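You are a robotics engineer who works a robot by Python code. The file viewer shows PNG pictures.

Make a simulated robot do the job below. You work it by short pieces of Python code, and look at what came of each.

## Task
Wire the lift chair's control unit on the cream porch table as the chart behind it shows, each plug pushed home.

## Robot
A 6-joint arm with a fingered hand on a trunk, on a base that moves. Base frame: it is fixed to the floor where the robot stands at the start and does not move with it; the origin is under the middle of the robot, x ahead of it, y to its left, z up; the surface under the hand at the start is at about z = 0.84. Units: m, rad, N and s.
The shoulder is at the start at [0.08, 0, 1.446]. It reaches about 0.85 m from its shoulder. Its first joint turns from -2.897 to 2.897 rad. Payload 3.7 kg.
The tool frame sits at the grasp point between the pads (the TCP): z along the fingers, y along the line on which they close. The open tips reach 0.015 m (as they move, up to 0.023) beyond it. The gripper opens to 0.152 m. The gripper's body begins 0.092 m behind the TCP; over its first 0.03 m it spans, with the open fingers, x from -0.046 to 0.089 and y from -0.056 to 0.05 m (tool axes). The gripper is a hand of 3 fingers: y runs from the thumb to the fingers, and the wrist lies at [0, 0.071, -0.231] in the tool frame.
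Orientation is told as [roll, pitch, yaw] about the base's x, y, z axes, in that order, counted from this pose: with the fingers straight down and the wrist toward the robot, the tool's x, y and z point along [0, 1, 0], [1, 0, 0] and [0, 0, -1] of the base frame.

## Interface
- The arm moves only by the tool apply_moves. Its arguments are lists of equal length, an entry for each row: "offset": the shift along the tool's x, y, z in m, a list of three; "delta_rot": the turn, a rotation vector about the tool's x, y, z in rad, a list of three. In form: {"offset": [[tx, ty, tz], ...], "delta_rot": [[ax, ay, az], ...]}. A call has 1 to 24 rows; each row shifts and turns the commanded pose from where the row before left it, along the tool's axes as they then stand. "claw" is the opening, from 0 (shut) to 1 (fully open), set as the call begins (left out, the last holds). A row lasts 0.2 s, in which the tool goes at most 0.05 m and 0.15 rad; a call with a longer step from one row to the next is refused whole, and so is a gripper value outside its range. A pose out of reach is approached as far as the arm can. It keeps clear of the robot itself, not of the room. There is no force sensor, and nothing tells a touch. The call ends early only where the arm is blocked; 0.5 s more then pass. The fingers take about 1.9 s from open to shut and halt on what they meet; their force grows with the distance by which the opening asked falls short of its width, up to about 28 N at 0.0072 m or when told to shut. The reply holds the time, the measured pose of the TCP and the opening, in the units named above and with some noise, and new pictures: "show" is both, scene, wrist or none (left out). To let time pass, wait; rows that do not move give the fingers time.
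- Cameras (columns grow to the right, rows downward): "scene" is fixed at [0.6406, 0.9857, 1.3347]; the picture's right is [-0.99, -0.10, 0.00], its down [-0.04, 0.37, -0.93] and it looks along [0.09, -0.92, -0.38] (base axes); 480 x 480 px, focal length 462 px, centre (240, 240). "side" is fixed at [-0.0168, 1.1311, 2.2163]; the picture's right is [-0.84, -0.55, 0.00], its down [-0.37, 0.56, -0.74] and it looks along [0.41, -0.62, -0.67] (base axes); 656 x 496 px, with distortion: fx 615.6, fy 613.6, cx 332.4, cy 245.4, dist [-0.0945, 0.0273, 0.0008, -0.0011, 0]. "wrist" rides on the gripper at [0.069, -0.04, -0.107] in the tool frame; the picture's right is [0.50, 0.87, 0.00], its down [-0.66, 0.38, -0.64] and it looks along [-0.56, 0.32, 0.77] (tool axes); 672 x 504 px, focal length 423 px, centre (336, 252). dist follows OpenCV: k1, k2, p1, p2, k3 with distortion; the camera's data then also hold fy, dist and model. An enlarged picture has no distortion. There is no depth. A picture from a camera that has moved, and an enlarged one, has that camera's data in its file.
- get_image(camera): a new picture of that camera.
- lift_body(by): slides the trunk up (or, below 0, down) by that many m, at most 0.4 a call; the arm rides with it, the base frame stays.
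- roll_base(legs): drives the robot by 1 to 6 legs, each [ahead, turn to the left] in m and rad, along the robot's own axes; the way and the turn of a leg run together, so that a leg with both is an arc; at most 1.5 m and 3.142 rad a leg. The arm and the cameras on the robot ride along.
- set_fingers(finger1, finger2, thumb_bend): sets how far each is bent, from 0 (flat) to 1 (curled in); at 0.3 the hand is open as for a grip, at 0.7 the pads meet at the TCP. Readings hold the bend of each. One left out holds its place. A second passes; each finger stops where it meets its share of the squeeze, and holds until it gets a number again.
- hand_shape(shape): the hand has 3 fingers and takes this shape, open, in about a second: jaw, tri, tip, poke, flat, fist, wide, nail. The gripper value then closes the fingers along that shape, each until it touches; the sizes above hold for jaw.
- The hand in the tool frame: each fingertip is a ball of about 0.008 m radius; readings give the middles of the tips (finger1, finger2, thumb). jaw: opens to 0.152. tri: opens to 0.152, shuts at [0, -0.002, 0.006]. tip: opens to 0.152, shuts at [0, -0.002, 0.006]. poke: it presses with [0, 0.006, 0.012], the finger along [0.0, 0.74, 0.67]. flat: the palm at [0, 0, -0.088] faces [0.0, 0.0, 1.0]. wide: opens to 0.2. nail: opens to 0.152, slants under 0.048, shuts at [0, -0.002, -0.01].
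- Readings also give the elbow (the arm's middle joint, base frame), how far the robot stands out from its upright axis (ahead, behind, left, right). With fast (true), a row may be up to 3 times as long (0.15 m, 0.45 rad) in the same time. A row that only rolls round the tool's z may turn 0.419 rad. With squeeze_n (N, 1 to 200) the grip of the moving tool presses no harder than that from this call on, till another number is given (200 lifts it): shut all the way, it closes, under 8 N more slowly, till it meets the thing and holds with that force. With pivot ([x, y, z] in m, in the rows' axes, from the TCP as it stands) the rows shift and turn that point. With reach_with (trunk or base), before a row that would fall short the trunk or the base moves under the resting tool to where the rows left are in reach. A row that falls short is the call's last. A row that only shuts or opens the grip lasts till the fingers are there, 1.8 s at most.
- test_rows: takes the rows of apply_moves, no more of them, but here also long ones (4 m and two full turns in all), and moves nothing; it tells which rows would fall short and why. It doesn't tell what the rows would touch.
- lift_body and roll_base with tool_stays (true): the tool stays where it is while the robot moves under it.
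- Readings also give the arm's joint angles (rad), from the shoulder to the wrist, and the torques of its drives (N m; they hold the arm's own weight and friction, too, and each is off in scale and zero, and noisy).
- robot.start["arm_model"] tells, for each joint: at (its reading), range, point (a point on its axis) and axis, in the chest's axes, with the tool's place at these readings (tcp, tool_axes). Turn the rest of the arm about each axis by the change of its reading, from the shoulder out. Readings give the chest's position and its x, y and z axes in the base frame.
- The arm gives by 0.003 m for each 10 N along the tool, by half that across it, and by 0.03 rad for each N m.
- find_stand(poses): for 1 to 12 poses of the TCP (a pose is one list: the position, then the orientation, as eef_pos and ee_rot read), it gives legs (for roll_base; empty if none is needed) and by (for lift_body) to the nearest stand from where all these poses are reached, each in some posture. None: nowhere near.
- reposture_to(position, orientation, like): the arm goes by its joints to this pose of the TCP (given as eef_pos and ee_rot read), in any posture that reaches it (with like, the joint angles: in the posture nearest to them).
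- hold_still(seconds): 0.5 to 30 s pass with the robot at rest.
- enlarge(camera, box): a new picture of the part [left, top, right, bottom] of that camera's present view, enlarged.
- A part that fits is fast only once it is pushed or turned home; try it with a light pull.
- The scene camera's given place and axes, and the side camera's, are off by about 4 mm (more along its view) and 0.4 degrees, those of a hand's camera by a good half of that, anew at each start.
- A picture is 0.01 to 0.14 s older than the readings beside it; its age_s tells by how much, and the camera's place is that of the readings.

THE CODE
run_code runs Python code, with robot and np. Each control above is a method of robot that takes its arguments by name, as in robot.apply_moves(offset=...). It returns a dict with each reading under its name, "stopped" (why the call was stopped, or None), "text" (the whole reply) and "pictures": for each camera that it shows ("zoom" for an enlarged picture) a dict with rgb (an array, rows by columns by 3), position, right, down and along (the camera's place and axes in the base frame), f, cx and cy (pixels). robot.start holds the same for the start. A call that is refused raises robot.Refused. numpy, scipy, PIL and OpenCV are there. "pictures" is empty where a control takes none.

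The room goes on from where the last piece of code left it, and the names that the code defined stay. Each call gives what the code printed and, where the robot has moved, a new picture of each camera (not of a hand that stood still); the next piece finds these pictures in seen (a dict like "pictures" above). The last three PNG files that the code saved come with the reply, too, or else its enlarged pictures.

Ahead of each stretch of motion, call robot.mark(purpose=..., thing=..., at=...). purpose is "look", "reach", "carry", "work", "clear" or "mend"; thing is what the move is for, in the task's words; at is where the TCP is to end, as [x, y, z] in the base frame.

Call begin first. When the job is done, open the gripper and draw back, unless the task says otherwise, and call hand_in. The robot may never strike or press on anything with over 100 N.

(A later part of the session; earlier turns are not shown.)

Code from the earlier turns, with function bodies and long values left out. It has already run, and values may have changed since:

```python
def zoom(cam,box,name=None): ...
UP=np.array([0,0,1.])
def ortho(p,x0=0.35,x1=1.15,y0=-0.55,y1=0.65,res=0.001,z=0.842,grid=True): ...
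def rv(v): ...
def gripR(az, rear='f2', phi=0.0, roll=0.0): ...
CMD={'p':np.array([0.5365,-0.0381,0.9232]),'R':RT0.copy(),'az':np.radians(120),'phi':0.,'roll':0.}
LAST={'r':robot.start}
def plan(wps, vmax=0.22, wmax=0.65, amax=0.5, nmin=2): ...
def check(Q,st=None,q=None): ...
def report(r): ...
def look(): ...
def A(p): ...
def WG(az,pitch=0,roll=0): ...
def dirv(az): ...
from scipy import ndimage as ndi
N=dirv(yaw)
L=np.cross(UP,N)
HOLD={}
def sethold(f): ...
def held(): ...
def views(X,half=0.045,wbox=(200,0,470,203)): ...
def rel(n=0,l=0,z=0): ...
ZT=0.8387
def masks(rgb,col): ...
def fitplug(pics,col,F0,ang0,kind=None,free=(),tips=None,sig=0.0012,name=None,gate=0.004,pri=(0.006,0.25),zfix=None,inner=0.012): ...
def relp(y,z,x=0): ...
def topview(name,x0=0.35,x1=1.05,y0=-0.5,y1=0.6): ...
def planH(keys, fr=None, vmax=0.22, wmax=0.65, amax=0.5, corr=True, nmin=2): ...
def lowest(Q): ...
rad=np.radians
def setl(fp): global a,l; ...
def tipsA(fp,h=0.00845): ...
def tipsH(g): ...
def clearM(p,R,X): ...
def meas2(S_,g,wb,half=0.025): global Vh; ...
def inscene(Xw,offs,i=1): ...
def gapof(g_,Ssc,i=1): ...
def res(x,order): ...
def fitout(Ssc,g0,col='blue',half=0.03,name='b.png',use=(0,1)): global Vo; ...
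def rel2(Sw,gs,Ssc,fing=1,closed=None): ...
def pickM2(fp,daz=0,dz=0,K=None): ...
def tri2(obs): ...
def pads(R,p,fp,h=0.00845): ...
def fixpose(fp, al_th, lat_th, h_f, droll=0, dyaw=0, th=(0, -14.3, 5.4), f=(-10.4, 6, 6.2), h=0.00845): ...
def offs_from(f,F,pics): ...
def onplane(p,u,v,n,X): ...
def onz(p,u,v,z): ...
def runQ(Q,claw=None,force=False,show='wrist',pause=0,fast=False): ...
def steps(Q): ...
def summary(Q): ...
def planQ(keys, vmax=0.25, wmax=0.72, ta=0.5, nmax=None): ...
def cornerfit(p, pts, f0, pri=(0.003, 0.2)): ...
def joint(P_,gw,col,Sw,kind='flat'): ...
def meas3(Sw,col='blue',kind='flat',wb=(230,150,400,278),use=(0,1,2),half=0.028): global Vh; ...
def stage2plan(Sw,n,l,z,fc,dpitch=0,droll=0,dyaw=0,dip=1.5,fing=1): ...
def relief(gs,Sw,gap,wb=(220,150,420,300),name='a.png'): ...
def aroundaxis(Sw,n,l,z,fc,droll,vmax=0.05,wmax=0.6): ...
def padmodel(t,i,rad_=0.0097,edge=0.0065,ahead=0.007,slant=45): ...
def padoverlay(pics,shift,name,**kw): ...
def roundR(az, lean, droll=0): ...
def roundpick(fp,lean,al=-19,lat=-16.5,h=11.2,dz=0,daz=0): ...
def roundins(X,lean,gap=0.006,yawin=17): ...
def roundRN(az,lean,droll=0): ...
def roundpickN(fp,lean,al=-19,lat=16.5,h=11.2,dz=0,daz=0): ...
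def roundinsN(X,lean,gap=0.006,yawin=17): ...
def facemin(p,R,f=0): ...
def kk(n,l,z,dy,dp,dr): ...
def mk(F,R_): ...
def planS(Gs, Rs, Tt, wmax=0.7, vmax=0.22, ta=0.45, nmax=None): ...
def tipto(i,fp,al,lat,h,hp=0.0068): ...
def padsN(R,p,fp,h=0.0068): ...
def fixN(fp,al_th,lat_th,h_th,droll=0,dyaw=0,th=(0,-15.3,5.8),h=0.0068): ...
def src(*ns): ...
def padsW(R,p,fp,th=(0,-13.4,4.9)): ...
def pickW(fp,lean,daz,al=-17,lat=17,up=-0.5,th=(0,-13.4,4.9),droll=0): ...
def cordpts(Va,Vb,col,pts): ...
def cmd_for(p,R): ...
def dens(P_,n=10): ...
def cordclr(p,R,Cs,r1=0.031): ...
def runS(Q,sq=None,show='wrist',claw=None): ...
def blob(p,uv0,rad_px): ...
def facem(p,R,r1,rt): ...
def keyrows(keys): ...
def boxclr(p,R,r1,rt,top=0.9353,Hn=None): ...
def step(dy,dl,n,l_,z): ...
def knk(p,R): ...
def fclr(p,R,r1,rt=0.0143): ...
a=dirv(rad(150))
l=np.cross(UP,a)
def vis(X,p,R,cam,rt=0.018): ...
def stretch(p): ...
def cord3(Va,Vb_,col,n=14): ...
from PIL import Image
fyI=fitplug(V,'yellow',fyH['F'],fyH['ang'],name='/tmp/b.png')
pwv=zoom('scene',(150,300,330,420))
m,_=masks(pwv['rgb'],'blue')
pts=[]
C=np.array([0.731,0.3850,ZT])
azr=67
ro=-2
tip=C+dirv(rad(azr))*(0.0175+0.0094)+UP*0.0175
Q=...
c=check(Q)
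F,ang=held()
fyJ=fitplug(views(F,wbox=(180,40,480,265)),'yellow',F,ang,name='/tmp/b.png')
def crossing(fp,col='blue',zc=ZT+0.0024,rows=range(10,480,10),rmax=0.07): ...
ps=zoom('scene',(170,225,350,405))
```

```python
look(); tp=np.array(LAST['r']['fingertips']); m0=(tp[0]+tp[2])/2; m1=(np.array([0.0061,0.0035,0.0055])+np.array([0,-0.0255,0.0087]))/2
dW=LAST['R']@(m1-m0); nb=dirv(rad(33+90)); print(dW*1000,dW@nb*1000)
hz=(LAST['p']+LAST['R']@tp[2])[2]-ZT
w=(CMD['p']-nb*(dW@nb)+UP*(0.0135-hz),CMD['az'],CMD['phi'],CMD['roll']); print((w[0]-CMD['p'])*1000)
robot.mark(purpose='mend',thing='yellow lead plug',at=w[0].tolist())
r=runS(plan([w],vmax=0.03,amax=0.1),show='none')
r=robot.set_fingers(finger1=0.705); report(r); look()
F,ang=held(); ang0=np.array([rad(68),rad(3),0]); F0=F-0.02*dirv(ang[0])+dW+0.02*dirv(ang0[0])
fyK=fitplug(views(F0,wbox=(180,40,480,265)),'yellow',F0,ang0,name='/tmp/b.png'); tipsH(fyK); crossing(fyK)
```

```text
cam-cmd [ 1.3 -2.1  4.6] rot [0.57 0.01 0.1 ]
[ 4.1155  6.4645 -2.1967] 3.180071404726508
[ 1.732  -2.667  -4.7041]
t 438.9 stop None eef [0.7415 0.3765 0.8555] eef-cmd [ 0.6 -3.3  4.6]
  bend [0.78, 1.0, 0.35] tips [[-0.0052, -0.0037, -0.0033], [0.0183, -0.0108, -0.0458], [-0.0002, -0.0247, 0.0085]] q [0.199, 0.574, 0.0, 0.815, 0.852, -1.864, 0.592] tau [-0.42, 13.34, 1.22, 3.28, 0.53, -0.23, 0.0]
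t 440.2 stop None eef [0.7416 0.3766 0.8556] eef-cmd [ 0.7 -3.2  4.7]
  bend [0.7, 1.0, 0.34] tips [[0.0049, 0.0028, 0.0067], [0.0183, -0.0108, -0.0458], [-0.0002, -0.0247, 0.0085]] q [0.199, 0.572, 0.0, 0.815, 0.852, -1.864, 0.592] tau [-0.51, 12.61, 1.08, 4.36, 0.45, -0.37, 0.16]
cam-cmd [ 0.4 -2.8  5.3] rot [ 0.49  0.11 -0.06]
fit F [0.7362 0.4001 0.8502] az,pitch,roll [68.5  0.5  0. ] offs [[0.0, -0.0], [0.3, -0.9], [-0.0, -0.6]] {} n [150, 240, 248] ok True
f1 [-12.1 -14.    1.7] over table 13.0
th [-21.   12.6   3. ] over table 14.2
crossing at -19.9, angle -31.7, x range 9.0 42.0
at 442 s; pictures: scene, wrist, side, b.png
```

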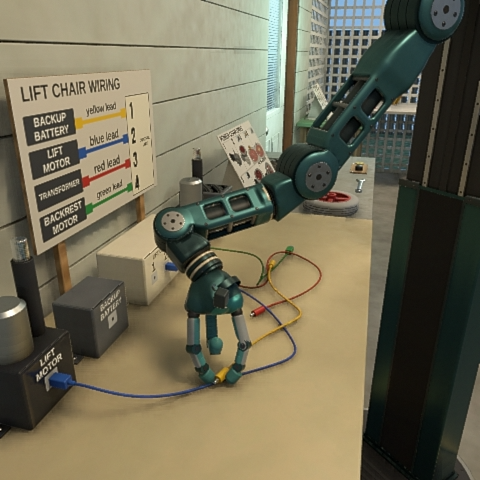

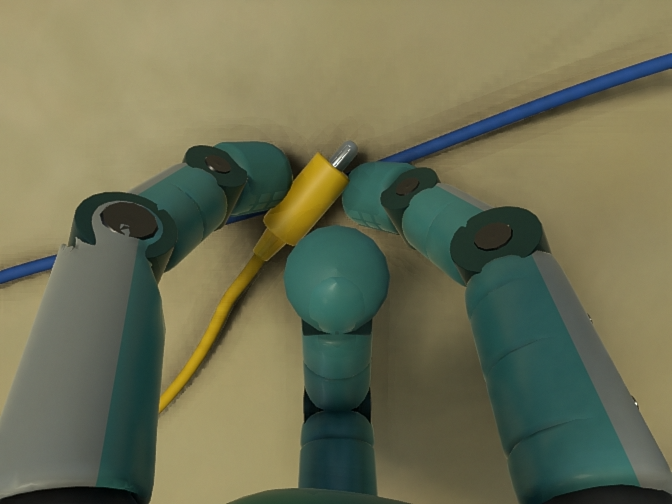

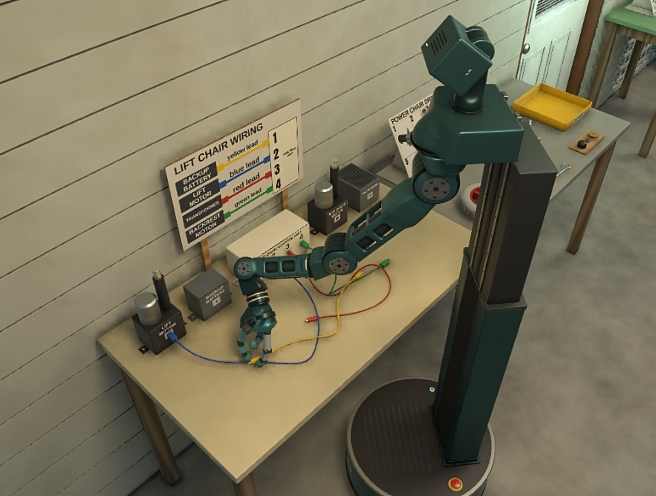

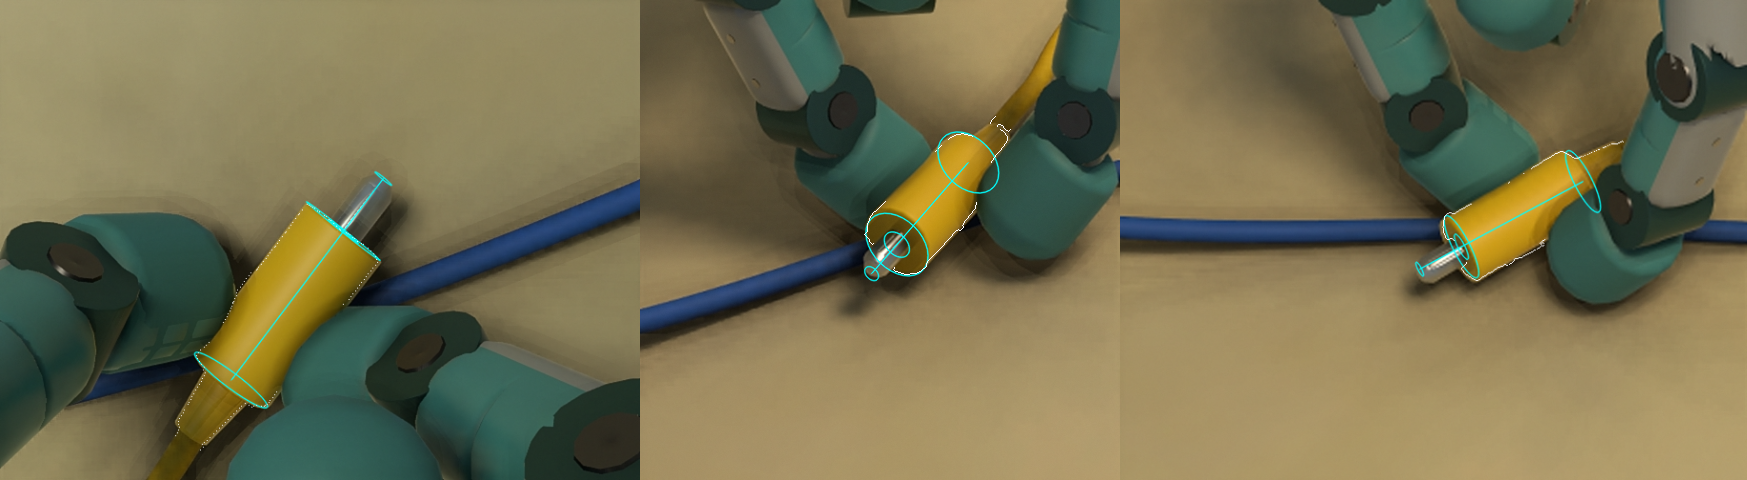

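```python
look()
fyL=fitplug(views(fyK['F'],wbox=(180,40,480,265)),'yellow',fyK['F'],fyK['ang'],name='/tmp/b.png'); crossing(fyL)
print(robot.test_rows(offset=[[0,0,0]],delta_rot=[[0,0,0]])['text'])
```

```text
cam-cmd [ 0.4 -2.8  5. ] rot [ 0.46  0.15 -0.06]
fit F [0.7357 0.3939 0.8491] az,pitch,roll [66.  4.  0.] offs [[-0.0, -0.0], [-0.7, -0.0], [-0.4, -0.2]] {} n [151, 218, 214] ok True
crossing at -11.7, angle -29.1, x range 16.0 45.0
every row is in reach
fingertips at the last pose, as now bent (base frame): [[0.748, 0.388, 0.849], [0.738, 0.373, 0.906], [0.715, 0.385, 0.851]]
at 442 s; pictures: scene, wrist, side, b.png
```

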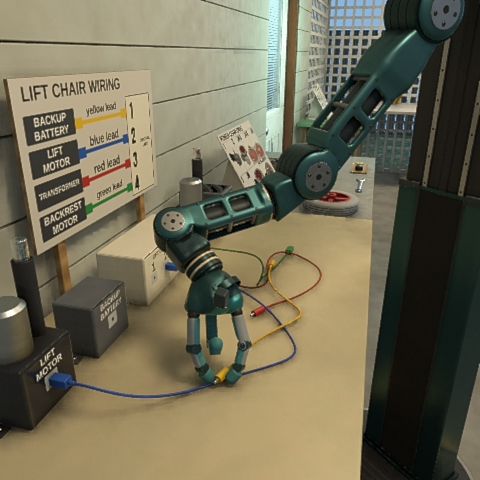

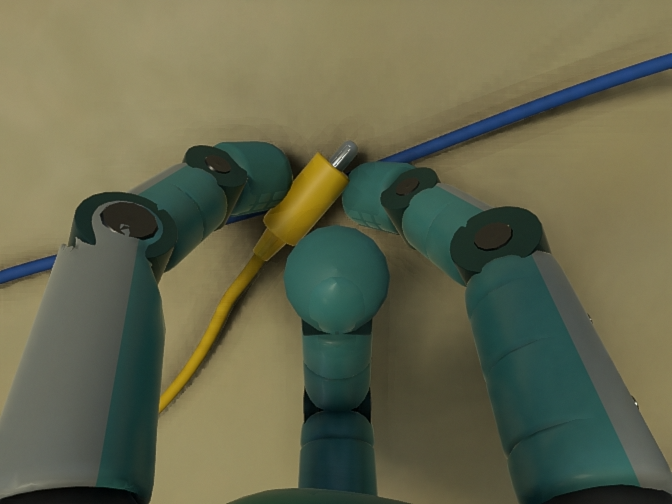

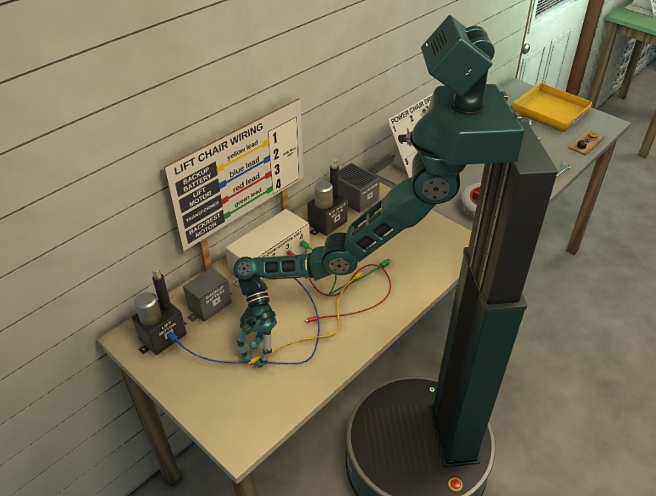

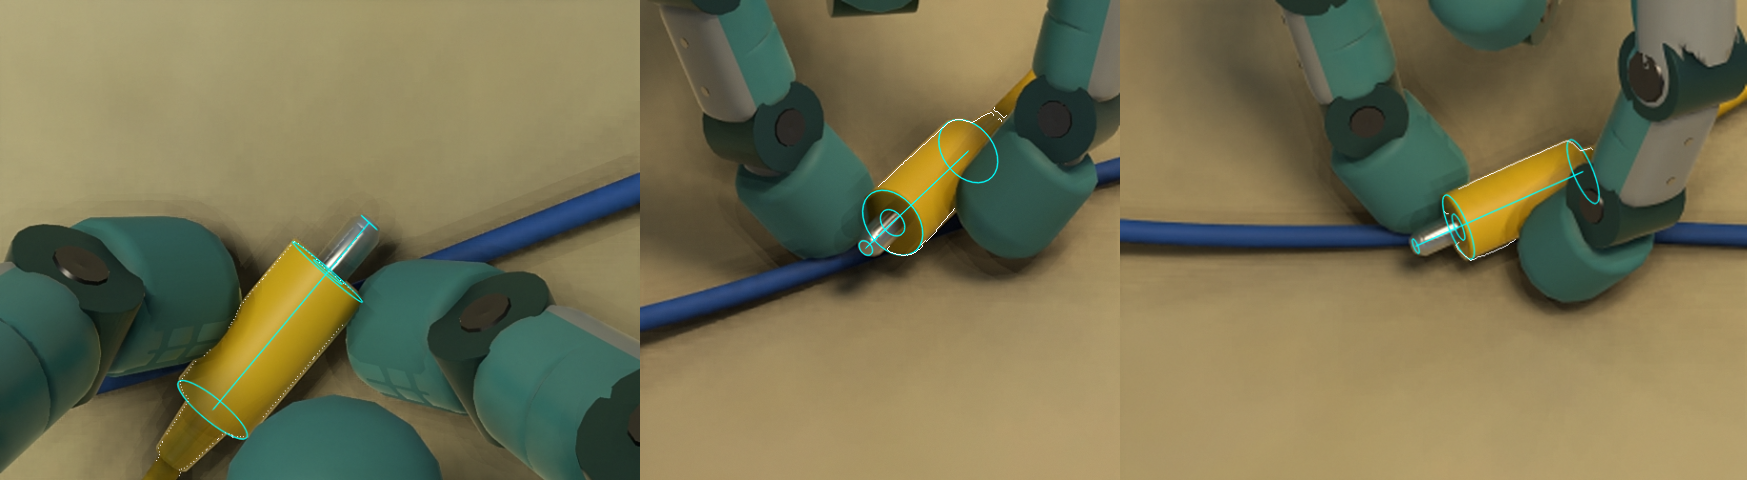

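```python
def gripP(fp,daz,phi,roll,al,lat,ht,th):
    # hand pose with the thumb tip at (al,lat) from the plug's front and ht over the table
    az=fp['ang'][0]+rad(daz); R=gripR(az,'f2',rad(phi),rad(roll)); a_=dirv(fp['ang'][0]); X=fp['F']+(al*a_+lat*np.cross(UP,a_))/1000; X[2]=ZT+ht/1000
    return X-R@np.array(th)/1000,R
pg,Rg=gripP(fyL,4,30,-3.5,-19,16.5,12.2,(0,-15,5.8)); wg=cmd_for(pg,Rg)
hov=(wg[0]+UP*0.036,)+wg[1:]
robot.mark(purpose='mend',thing='yellow lead plug',at=hov[0].tolist())
r=runS(plan([rel(0,0,24)],vmax=0.08,amax=0.25),show='none')
Q=plan([hov],vmax=0.05,wmax=0.33,amax=0.15); summary(Q)
r=runS(Q,claw=0.095)
fyM=fitplug(views(fyL['F'],wbox=(186,60,486,285)),'yellow',fyL['F'],fyL['ang'],name='/tmp/b.png'); crossing(fyM)
```

```text
t 443.4 stop None eef [0.7417 0.3756 0.8788] eef-cmd [ 0.8 -4.2  3.9]
  bend [0.7, 1.0, 0.34] tips [[0.0049, 0.0028, 0.0067], [0.0183, -0.0108, -0.0458], [-0.0002, -0.0247, 0.0085]] q [0.201, 0.545, 0.0, 0.962, 0.881, -1.941, 0.686] tau [-0.05, 12.49, 0.77, 3.97, 0.62, -0.3, 0.03]
12 {'n': 12, 'margin': 0.093, 'err': 0.0, 'jump': 0.08, 'q': array([ 0.17,  0.16,  1.56,  0.98, -1.5 ,  1.22])} max step (np.float64(0.0022), np.float64(0.062))
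low [70. 70. 71. 72. 73. 74. 74. 75. 76. 77. 78. 78.]
face [141. 145. 150. 155. 160. 165. 171. 175. 180. 184. 189. 190.]
j2 min 0.16 j6 min -1.91
every row is in reach
fingertips at the 
t 446.2 stop None eef [0.7213 0.3688 0.8888] cam-cmd [ 0.6 -4.7  4.6] mm rot [0.21 0.36 0.07] deg eef-cmd [-0.2 -4.   4.8]
  bend [0.7, 0.7, 0.66] tips [[0.0092, 0.0053, 0.0046], [-0.009, 0.0053, 0.0046], [-0.0003, -0.0142, 0.0046]] q [0.175, 0.148, 0.0, 1.588, 0.986, -1.52, 1.232] tau [0.12, 8.19, 1.17, 4.81, 0.67, 0.21, -0.04]
fit F [0.7369 0.3912 0.8482] az,pitch,roll [58.5  4.9  0. ] offs [[0.0, -0.0], [0.7, 0.2], [1.1, 0.4]] {} n [245, 176, 163] ok True
crossing at -7.8, angle -25.2, x range -75.0 49.0
at 446 s; pictures: scene, wrist, side, b.png
```

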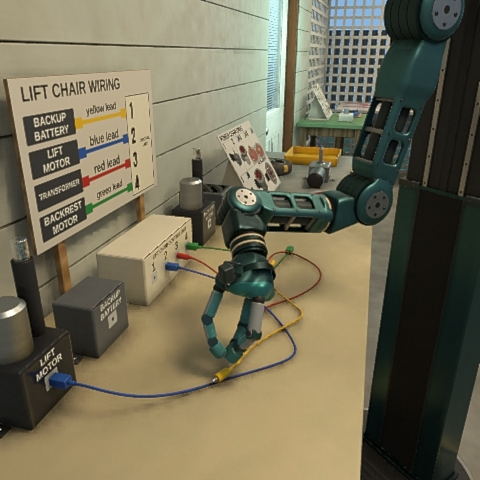

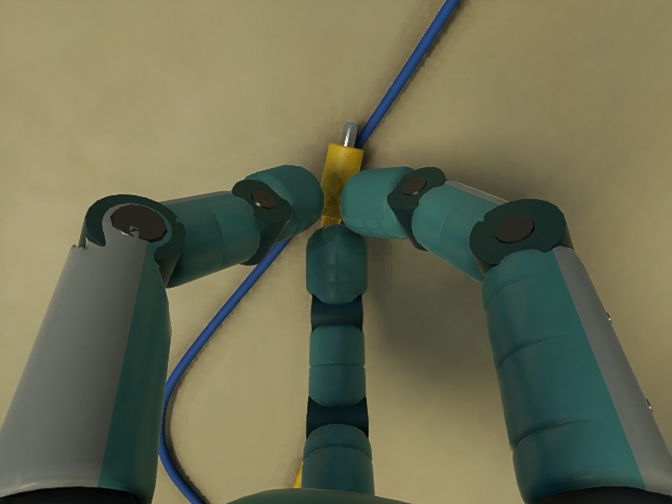

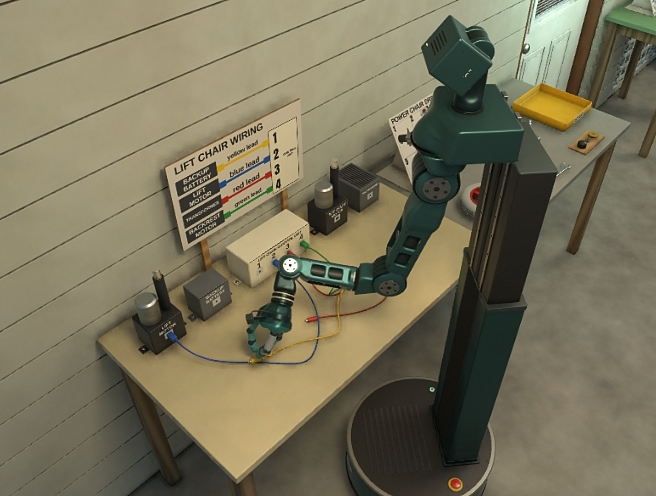

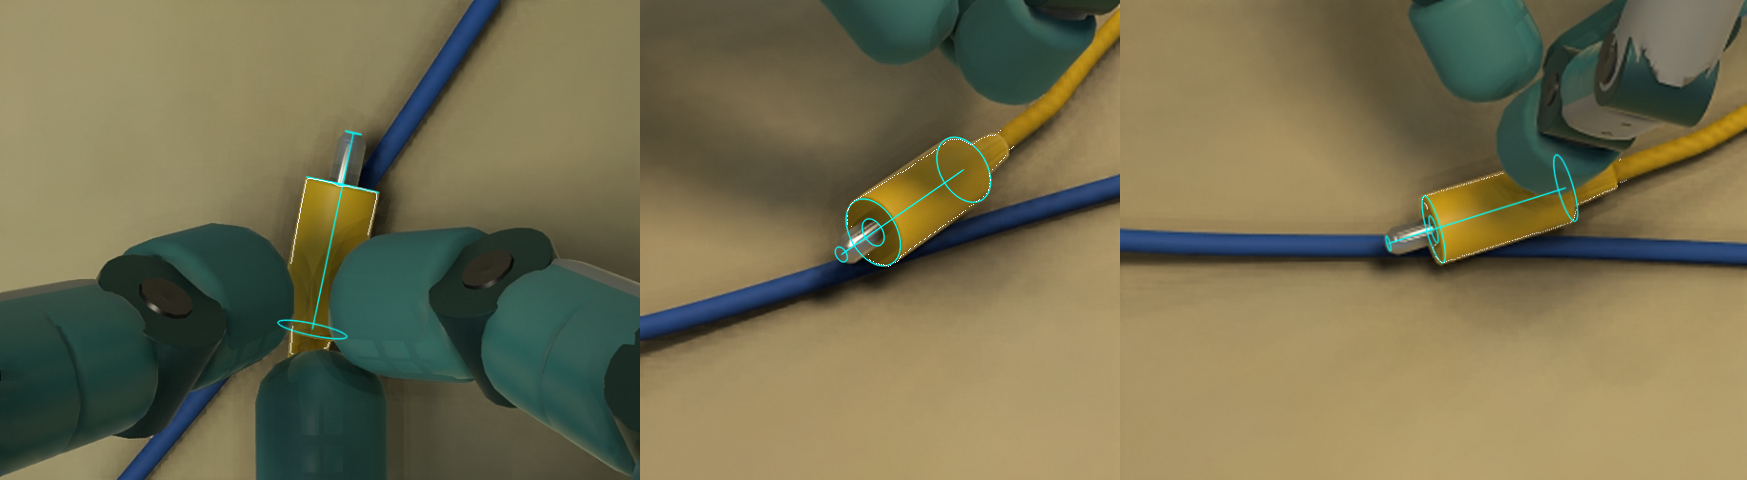

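```python
r=robot.set_fingers(finger1=0.62,finger2=1.0); report(r); look()
th=np.array(r['fingertips'][2])*1000
pg,Rg=gripP(fyM,4,31,-3.5,-17.5,16.6,12.6,th); padsW(Rg,pg,fyM,th=th); wg=cmd_for(pg,Rg)
Q=plan([(wg[0]+UP*0.016,)+wg[1:],wg],vmax=0.05,wmax=0.3,amax=0.12); summary(Q)
robot.mark(purpose='mend',thing='yellow lead plug',at=wg[0].tolist())
r=runS(Q,sq=200)
fyN=fitplug(views(fyM['F']),'yellow',fyM['F'],fyM['ang'],name='/tmp/b.png'); tipsH(fyN); crossing(fyN)
```

```text
t 447.5 stop None eef [0.7214 0.3688 0.8888] eef-cmd [-0.1 -4.   4.8]
  bend [0.62, 0.91, 0.67] tips [[0.0196, 0.012, 0.0064], [0.0189, -0.0112, -0.0274], [-0.0004, -0.0152, 0.0061]] q [0.175, 0.148, 0.0, 1.588, 0.986, -1.52, 1.232] tau [-0.7, 7.81, 1.21, 4.89, 0.63, 0.24, -0.04]
cam-cmd [ 0.7 -4.7  4.7] rot [0.22 0.33 0.11]
th now [-17.2  16.6   4.6]
th shut [-15.5  18.7   4.5]
f1 r27 [ -8.8 -19.4   9.3]
f1 r20 [-12.4 -13.7   7.4]
f1 r11 [-17.   -6.3   5. ]
7 {'n': 7, 'margin': 0.518, 'err': 0.0, 'jump': 0.07, 'q': array([ 0.13,  0.1 ,  1.49,  0.98, -1.28,  1.19])} max step (np.float64(0.0087), np.float64(0.052))
low [77. 73. 67. 59. 50. 44. 42.]
face [191. 193. 197. 199. 199. 199. 199.]
j2 min 0.1 j6 min -1.49
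every row is in reach
fingertips at the 
t 449.2 stop None eef [0.7192 0.3722 0.8531] cam-cmd [ 1.5 -2.3  5.3] mm rot [-0.15  0.13  0.13] deg eef-cmd [-1.2 -3.   4.2]
  bend [0.62, 1.0, 0.35] tips [[0.0196, 0.012, 0.0064], [0.018, -0.0115, -0.0474], [0.0006, -0.0155, 0.0062]] q [0.131, 0.091, 0.0, 1.522, 0.972, -1.293, 1.21] tau [0.31, 7.72, 1.02, 5.48, 0.66, 0.25, -0.07]
fit F [0.7376 0.3926 0.8501] az,pitch,roll [56.7  4.7 -0. ] offs [[-0.0, 0.0], [0.1, -0.2], [-0.6, 0.1]] {} n [194, 158, 135] ok True
f1 [-10.  -16.5   6.4] over table 17.0
th [-16.1  16.3   3.4] over table 13.5
crossing at -7.9, angle -23.4, x range -78.0 48.0
at 449 s; pictures: scene, wrist, side, b.png
```

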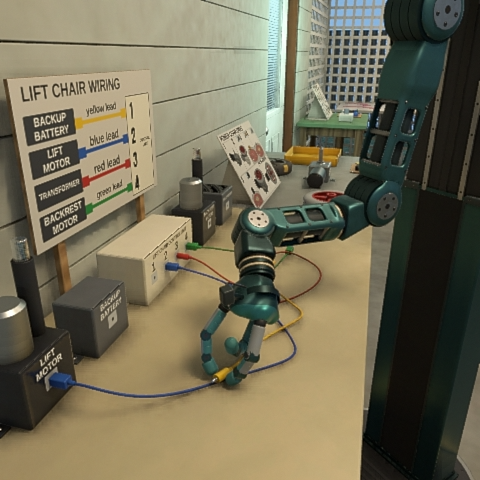

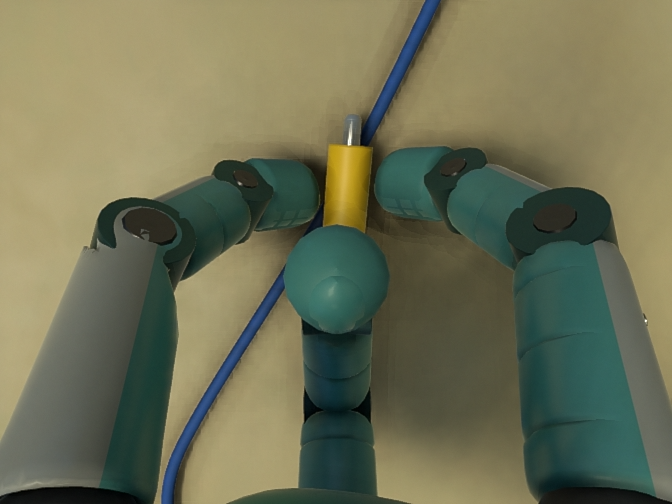

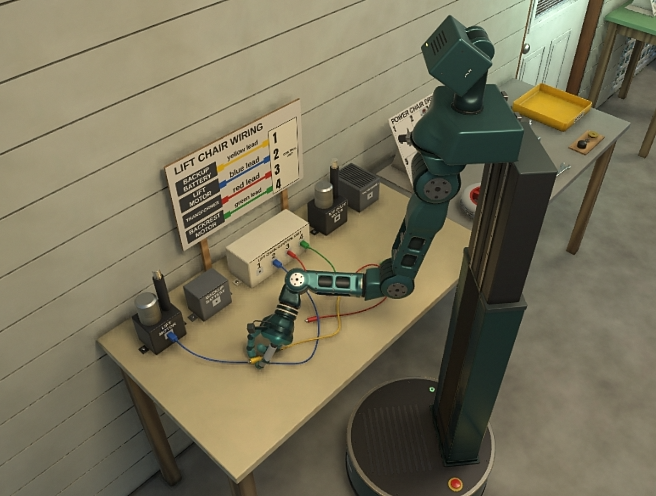

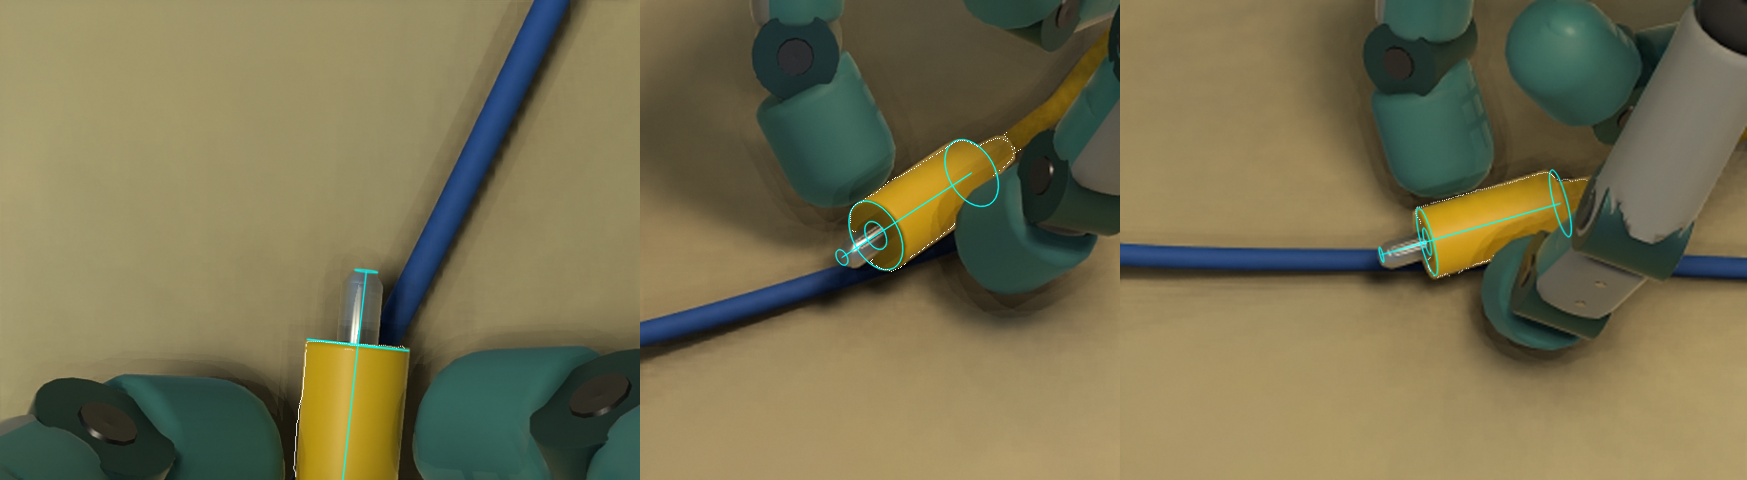

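```python
setl(fyN); th=np.array(LAST['r']['fingertips'][2]); Xt=LAST['p']+LAST['R']@th
Rn=rv(a*rad(2.5))@LAST['R']; Xn=Xt+(-2.0*a-0.3*l-1.4*UP)/1000; pn=Xn-Rn@th; padsW(Rn,pn,fyN,th=th*1000); w=cmd_for(pn,Rn)
robot.mark(purpose='mend',thing='yellow lead plug',at=w[0].tolist())
r=runS(plan([w],vmax=0.03,wmax=0.2,amax=0.1))
fyO=fitplug(views(fyN['F']),'yellow',fyN['F'],fyN['ang'],name='/tmp/b.png'); tipsH(fyO); padsW(LAST['R'],LAST['p'],fyO,th=th*1000)
```

```text
th now [-18.2  16.    2.2]
th shut [-17.6  18.2   1.8]
f1 r27 [ -9.7 -19.8   5.1]
f1 r20 [-13.5 -14.1   3.4]
f1 r11 [-18.3  -6.8   1.3]
t 449.9 stop None eef [0.7214 0.3699 0.8514] cam-cmd [ 2.6 -1.1  6.2] mm rot [0.35 0.05 0.09] deg eef-cmd [ 1.8 -3.4  4.5]
  bend [0.62, 1.0, 0.35] tips [[0.0196, 0.012, 0.0064], [0.018, -0.0115, -0.0474], [0.0006, -0.0155, 0.0062]] q [0.162, 0.099, 0.0, 1.491, 1.026, -1.311, 1.185] tau [-0.79, 6.74, 1.12, 3.25, 0.08, 0.29, 0.04]
fit F [0.7374 0.3942 0.8514] az,pitch,roll [57.4  5.  -0. ] offs [[-0.0, 0.0], [-0.2, -0.3], [-1.5, 0.5]] {} n [138, 141, 141] ok True
f1 [-12.  -18.    3.4] over table 15.0
th [-17.5  14.9   2. ] over table 13.1
th now [-17.5  14.9   2. ]
th shut [-16.9  17.2   1.6]
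f1 r27 [ -9.5 -21.    4.8]
f1 r20 [-13.2 -15.3   3.1]
f1 r11 [-18.   -7.9   1. ]
at 450 s; pictures: scene, wrist, side, b.png
```

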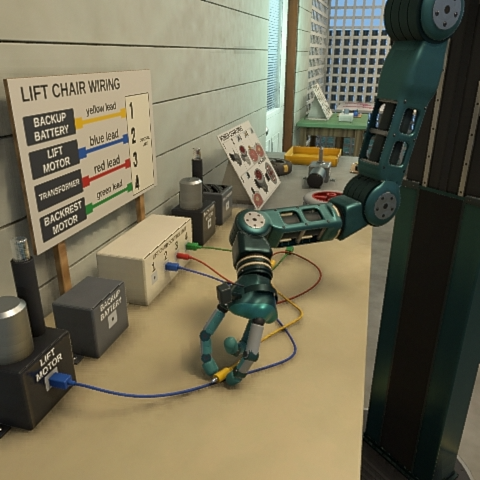

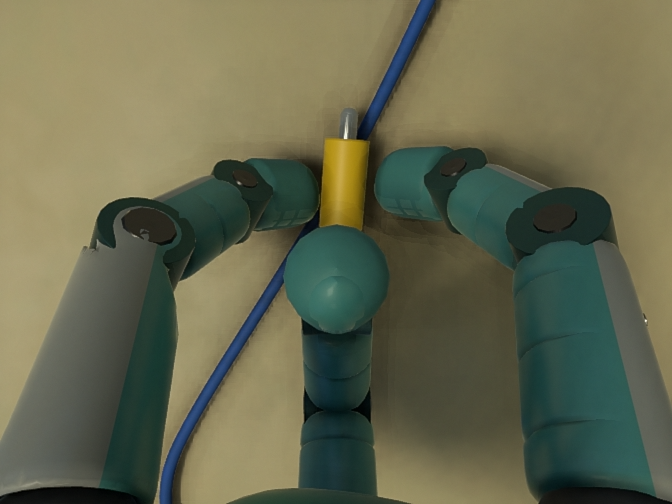

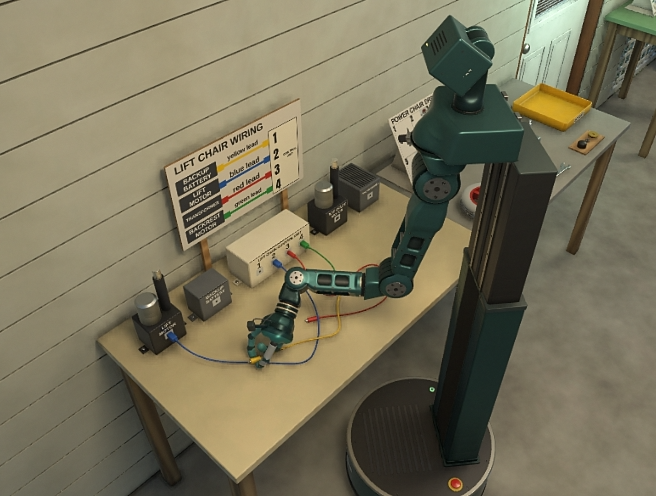

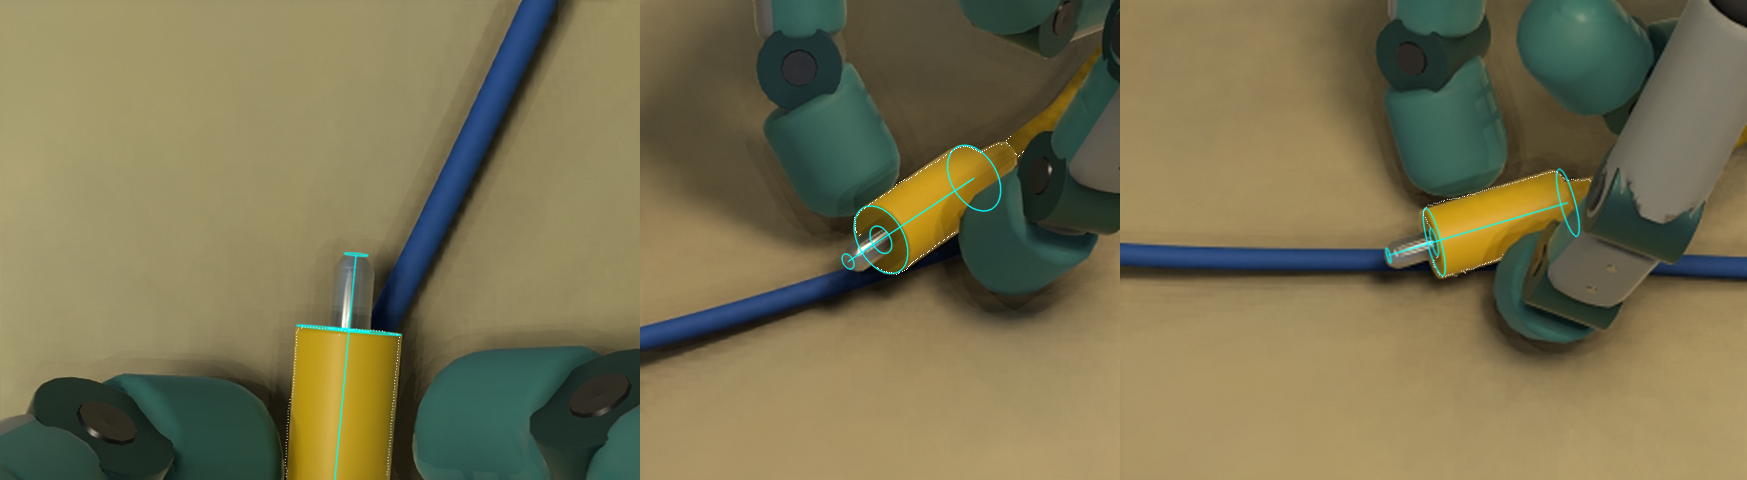

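```python
r=robot.set_fingers(finger1=0.68); report(r)
robot.mark(purpose='carry',thing='yellow lead plug',at=relp(0,14,0)[0].tolist())
r=runS(plan([relp(0,14,0)],vmax=0.05,amax=0.15))
F0=fyO['F']+[0,0,0.010]
fyP=fitplug(views(F0),'yellow',F0,fyO['ang'],name='/tmp/b.png'); tipsH(fyP); print(np.degrees(CMD['az'])-360)
```

```text
t 451.2 stop None eef [0.72   0.37   0.8532] eef-cmd [ 0.4 -3.3  6.3]
  bend [0.71, 1.0, 0.34] tips [[0.006, 0.0039, 0.0045], [0.018, -0.0115, -0.0474], [-0.0001, -0.0215, 0.0082]] q [0.162, 0.098, 0.0, 1.494, 1.023, -1.311, 1.185] tau [-0.59, 5.8, 1.11, 3.73, 0.41, -0.3, 0.31]
t 452.5 stop None eef [0.7193 0.3696 0.8639] cam-cmd [ 1.4 -2.6  3.1] mm rot [ 0.13 -0.03 -0.  ] deg eef-cmd [-0.3 -3.7  3. ]
  bend [0.68, 1.0, 0.35] tips [[0.0105, 0.0063, 0.0054], [0.018, -0.0115, -0.0474], [-0.0002, -0.016, 0.0061]] q [0.161, 0.091, 0.0, 1.55, 1.011, -1.339, 1.234] tau [-0.49, 6.81, 1.14, 5.74, 0.65, 0.17, 0.02]
fit F [0.7336 0.3948 0.8504] az,pitch,roll [60.   6.4 -0. ] offs [[-0.0, 0.0], [-0.2, -0.2], [-0.9, 0.1]] {} n [257, 218, 189] ok True
f1 [-17.3 -11.6  14.4] over table 24.0
th [-16.4  13.2  14.1] over table 23.8
62.40294509936575
at 452 s; pictures: scene, wrist, side, b.png
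```

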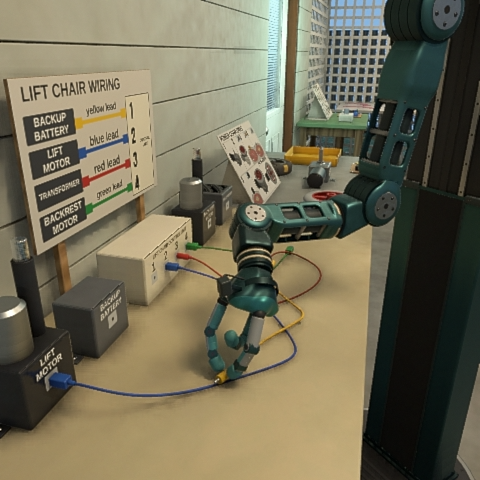

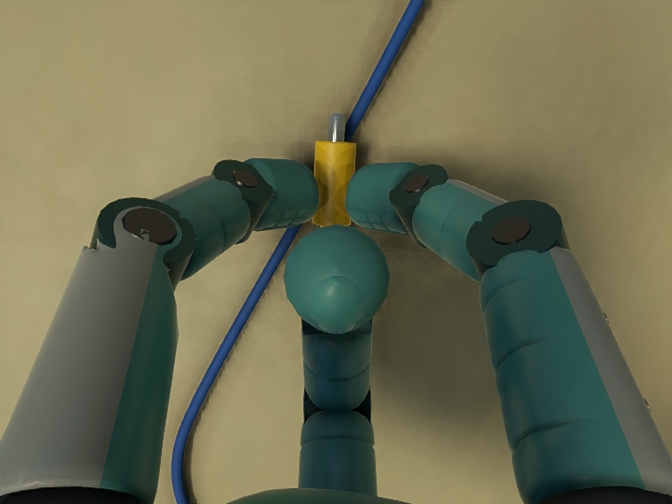

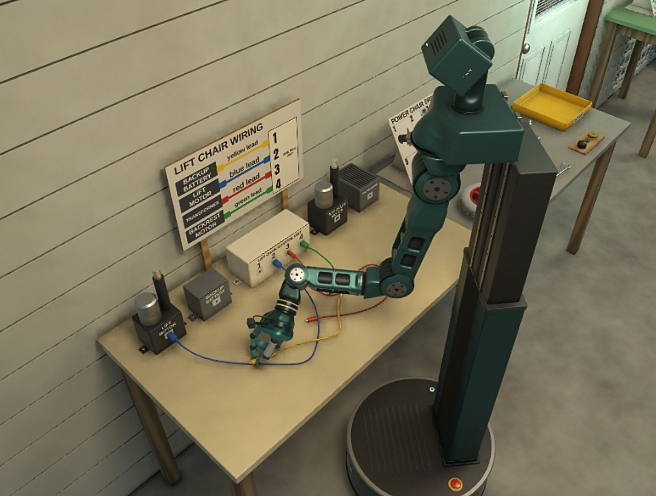

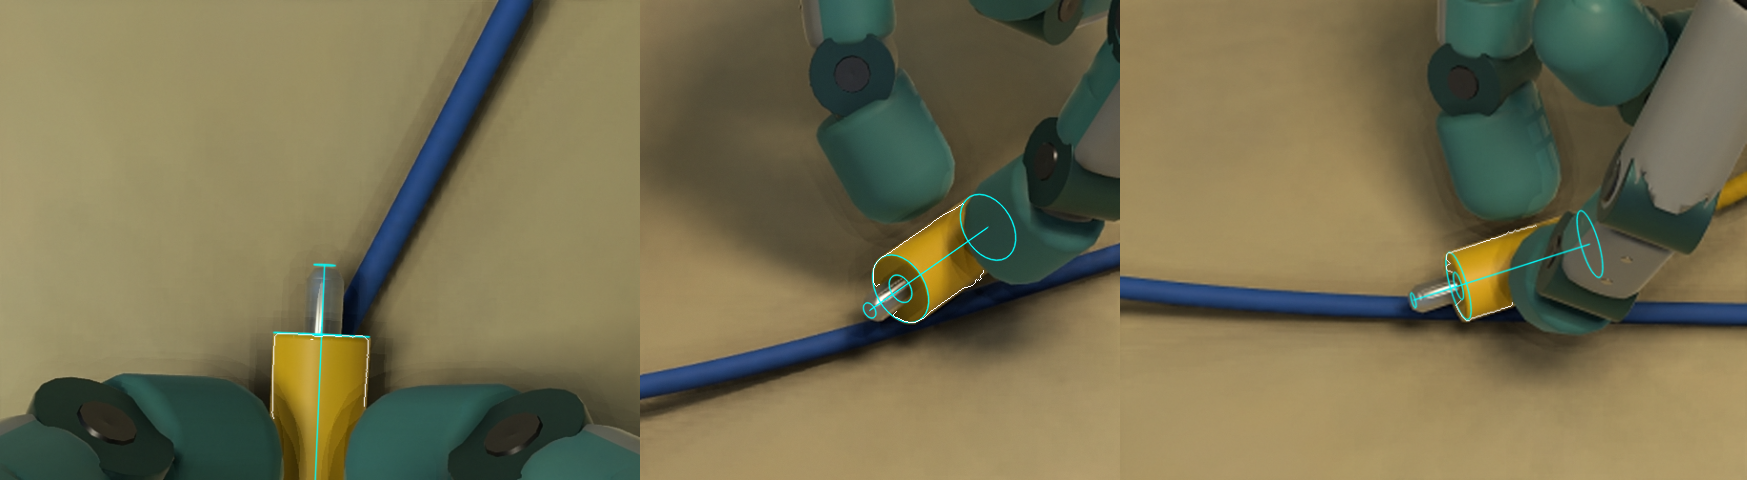

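```python
crossing(fyP)
r=robot.set_fingers(finger1=0.625); report(r); look()
th=np.array(r['fingertips'][2])*1000
pg,Rg=gripP(fyP,3,31,-1.0,-18.5,15.8,12.4,th); padsW(Rg,pg,fyP,th=th); wg=cmd_for(pg,Rg); wg=(wg[0]-0.0015*UP,)+wg[1:]
Q=plan([wg],vmax=0.04,wmax=0.3,amax=0.1)
robot.mark(purpose='mend',thing='yellow lead plug',at=wg[0].tolist())
r=runS(Q,sq=18)
fyQ=fitplug(views(fyP['F']),'yellow',fyP['F'],fyP['ang'],name='/tmp/b.png'); tipsH(fyQ); padsW(LAST['R'],LAST['p'],fyQ,th=th); crossing(fyQ)
```

```text
crossing at -4.1, angle -27.2, x range -75.0 48.0
t 453.3 stop None eef [0.7191 0.3696 0.8638] eef-cmd [-0.5 -3.7  2.9]
  bend [0.62, 1.0, 0.35] tips [[0.0193, 0.0119, 0.0058], [0.018, -0.0115, -0.0474], [-0.0002, -0.016, 0.0061]] q [0.161, 0.091, 0.0, 1.55, 1.011, -1.339, 1.234] tau [-0.59, 7.34, 1.38, 5.42, 0.66, 0.28, -0.06]
cam-cmd [ 1.1 -2.6  3. ] rot [ 0.15 -0.02  0.01]
th now [-18.3  15.8   2.8]
th shut [-17.1  17.2   2.5]
f1 r27 [-11.1 -21.2   5.5]
f1 r20 [-14.6 -15.3   4. ]
f1 r11 [-19.1  -7.8   2. ]
t 454.4 stop None eef [0.7183 0.3707 0.8516] cam-cmd [ 2.6 -3.8  5.5] mm rot [0.2  0.04 0.1 ] deg eef-cmd [ 0.8 -3.5  3.6]
  bend [0.62, 1.0, 0.35] tips [[0.0193, 0.0119, 0.0058], [0.018, -0.0115, -0.0474], [-0.0002, -0.016, 0.0061]] q [0.161, 0.099, 0.0, 1.492, 1.025, -1.325, 1.194] tau [-1.11, 8.0, 1.21, 4.51, 0.51, 0.28, -0.01]
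fit F [0.7351 0.3934 0.8493] az,pitch,roll [58.2  6.1 -0. ] offs [[-0.0, 0.0], [-0.7, -0.1], [-1.0, -0.1]] {} n [141, 147, 140] ok True
f1 [-13.  -18.2   6.6] over table 15.7
th [-18.4  15.3   4.8] over table 13.4
th now [-18.4  15.3   4.8]
th shut [-17.3  16.8   4.5]
f1 r27 [-10.  -21.4   7.4]
f1 r20 [-13.7 -15.7   5.8]
f1 r11 [-18.5  -8.3   3.9]
crossing at -2.2, angle -25.2, x range -76.0 44.0
at 454 s; pictures: scene, wrist, side, b.png
```

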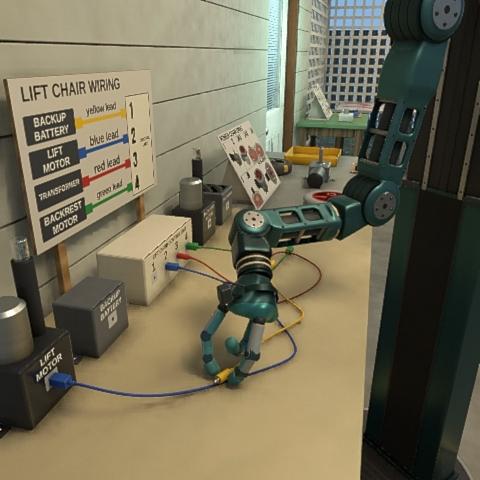

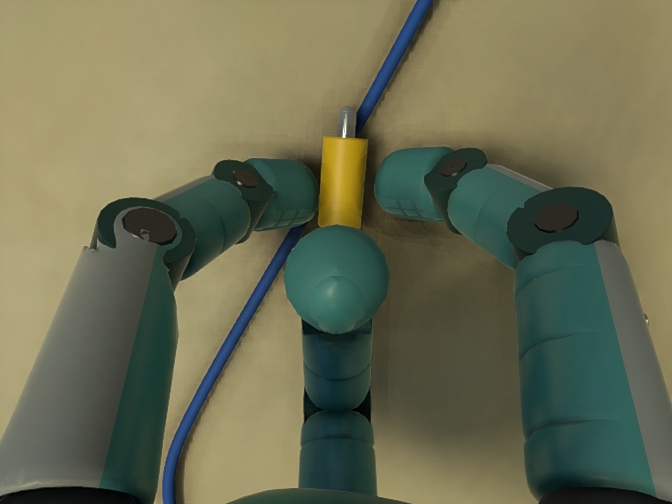

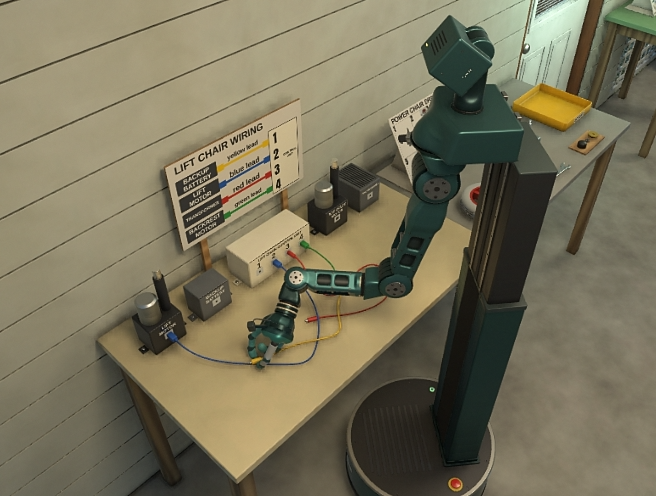

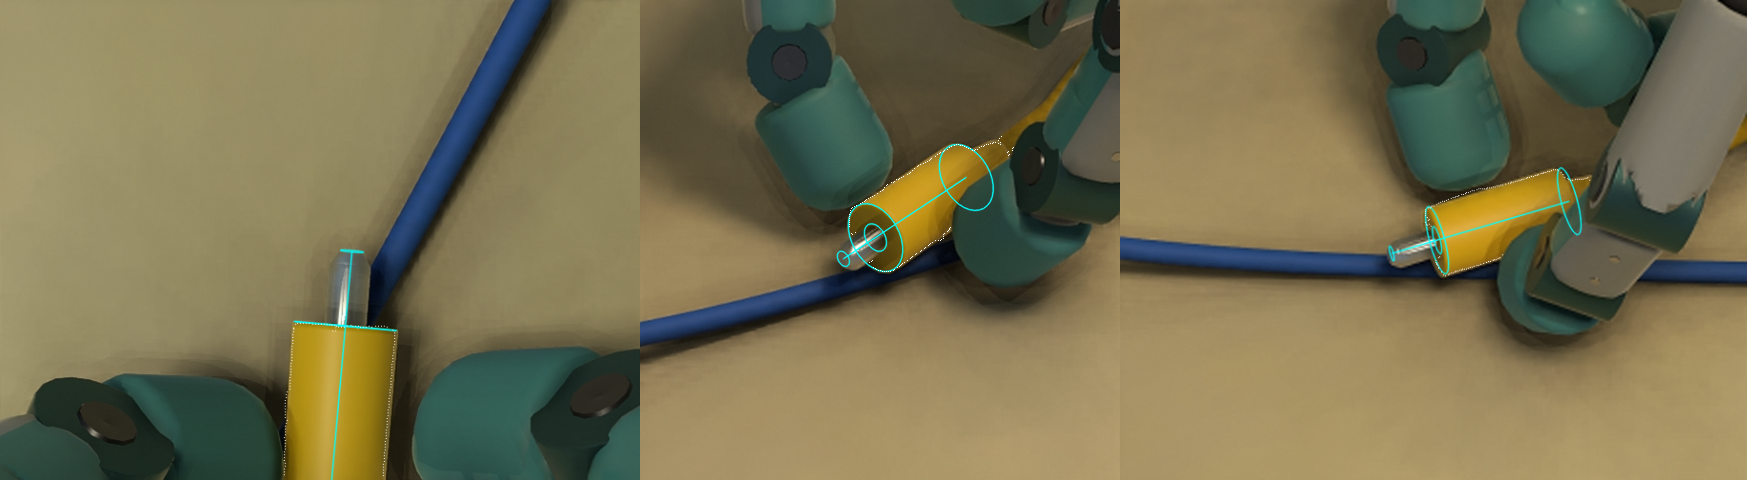

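```python
setl(fyQ)
r=runS(plan([relp(0,-0.6,0)],nmin=1)[-1:],sq=11,show='none')
r=robot.set_fingers(finger1=0.68); report(r); look()
fyR=fitplug(views(fyQ['F']),'yellow',fyQ['F'],fyQ['ang'],name='/tmp/b.png'); tipsH(fyR); crossing(fyR)
```

```text
t 454.7 stop None eef [0.7182 0.3709 0.8516] eef-cmd [ 0.7 -3.3  4.2]
  bend [0.62, 1.0, 0.35] tips [[0.0193, 0.0119, 0.0058], [0.018, -0.0115, -0.0474], [-0.0002, -0.016, 0.0061]] q [0.161, 0.101, 0.0, 1.492, 1.025, -1.325, 1.194] tau [-0.57, 6.84, 0.98, 5.46, 0.52, 0.12, 0.03]
t 456.0 stop None eef [0.7182 0.3699 0.8516] eef-cmd [ 0.7 -4.3  4.2]
  bend [0.66, 1.0, 0.35] tips [[0.0131, 0.0076, 0.0084], [0.018, -0.0115, -0.0474], [-0.0002, -0.0169, 0.0076]] q [0.161, 0.099, 0.0, 1.494, 1.025, -1.325, 1.194] tau [-1.25, 5.6, 0.89, 4.07, 0.44, -0.2, 0.31]
cam-cmd [ 2.4 -3.6  6.6] rot [ 0.24  0.   -0.05]
fit F [0.7338 0.3926 0.8494] az,pitch,roll [50.2  7.9  0. ] offs [[-0.0, 0.0], [0.1, -0.1], [-0.6, 0.2]] {} n [151, 195, 200] ok True
f1 [-12.  -13.9   3.2] over table 12.2
th [-17.8  13.4   4.7] over table 12.9
crossing at 1.2, angle -16.8, x range -80.0 48.0
at 456 s; pictures: scene, wrist, side, b.png
```

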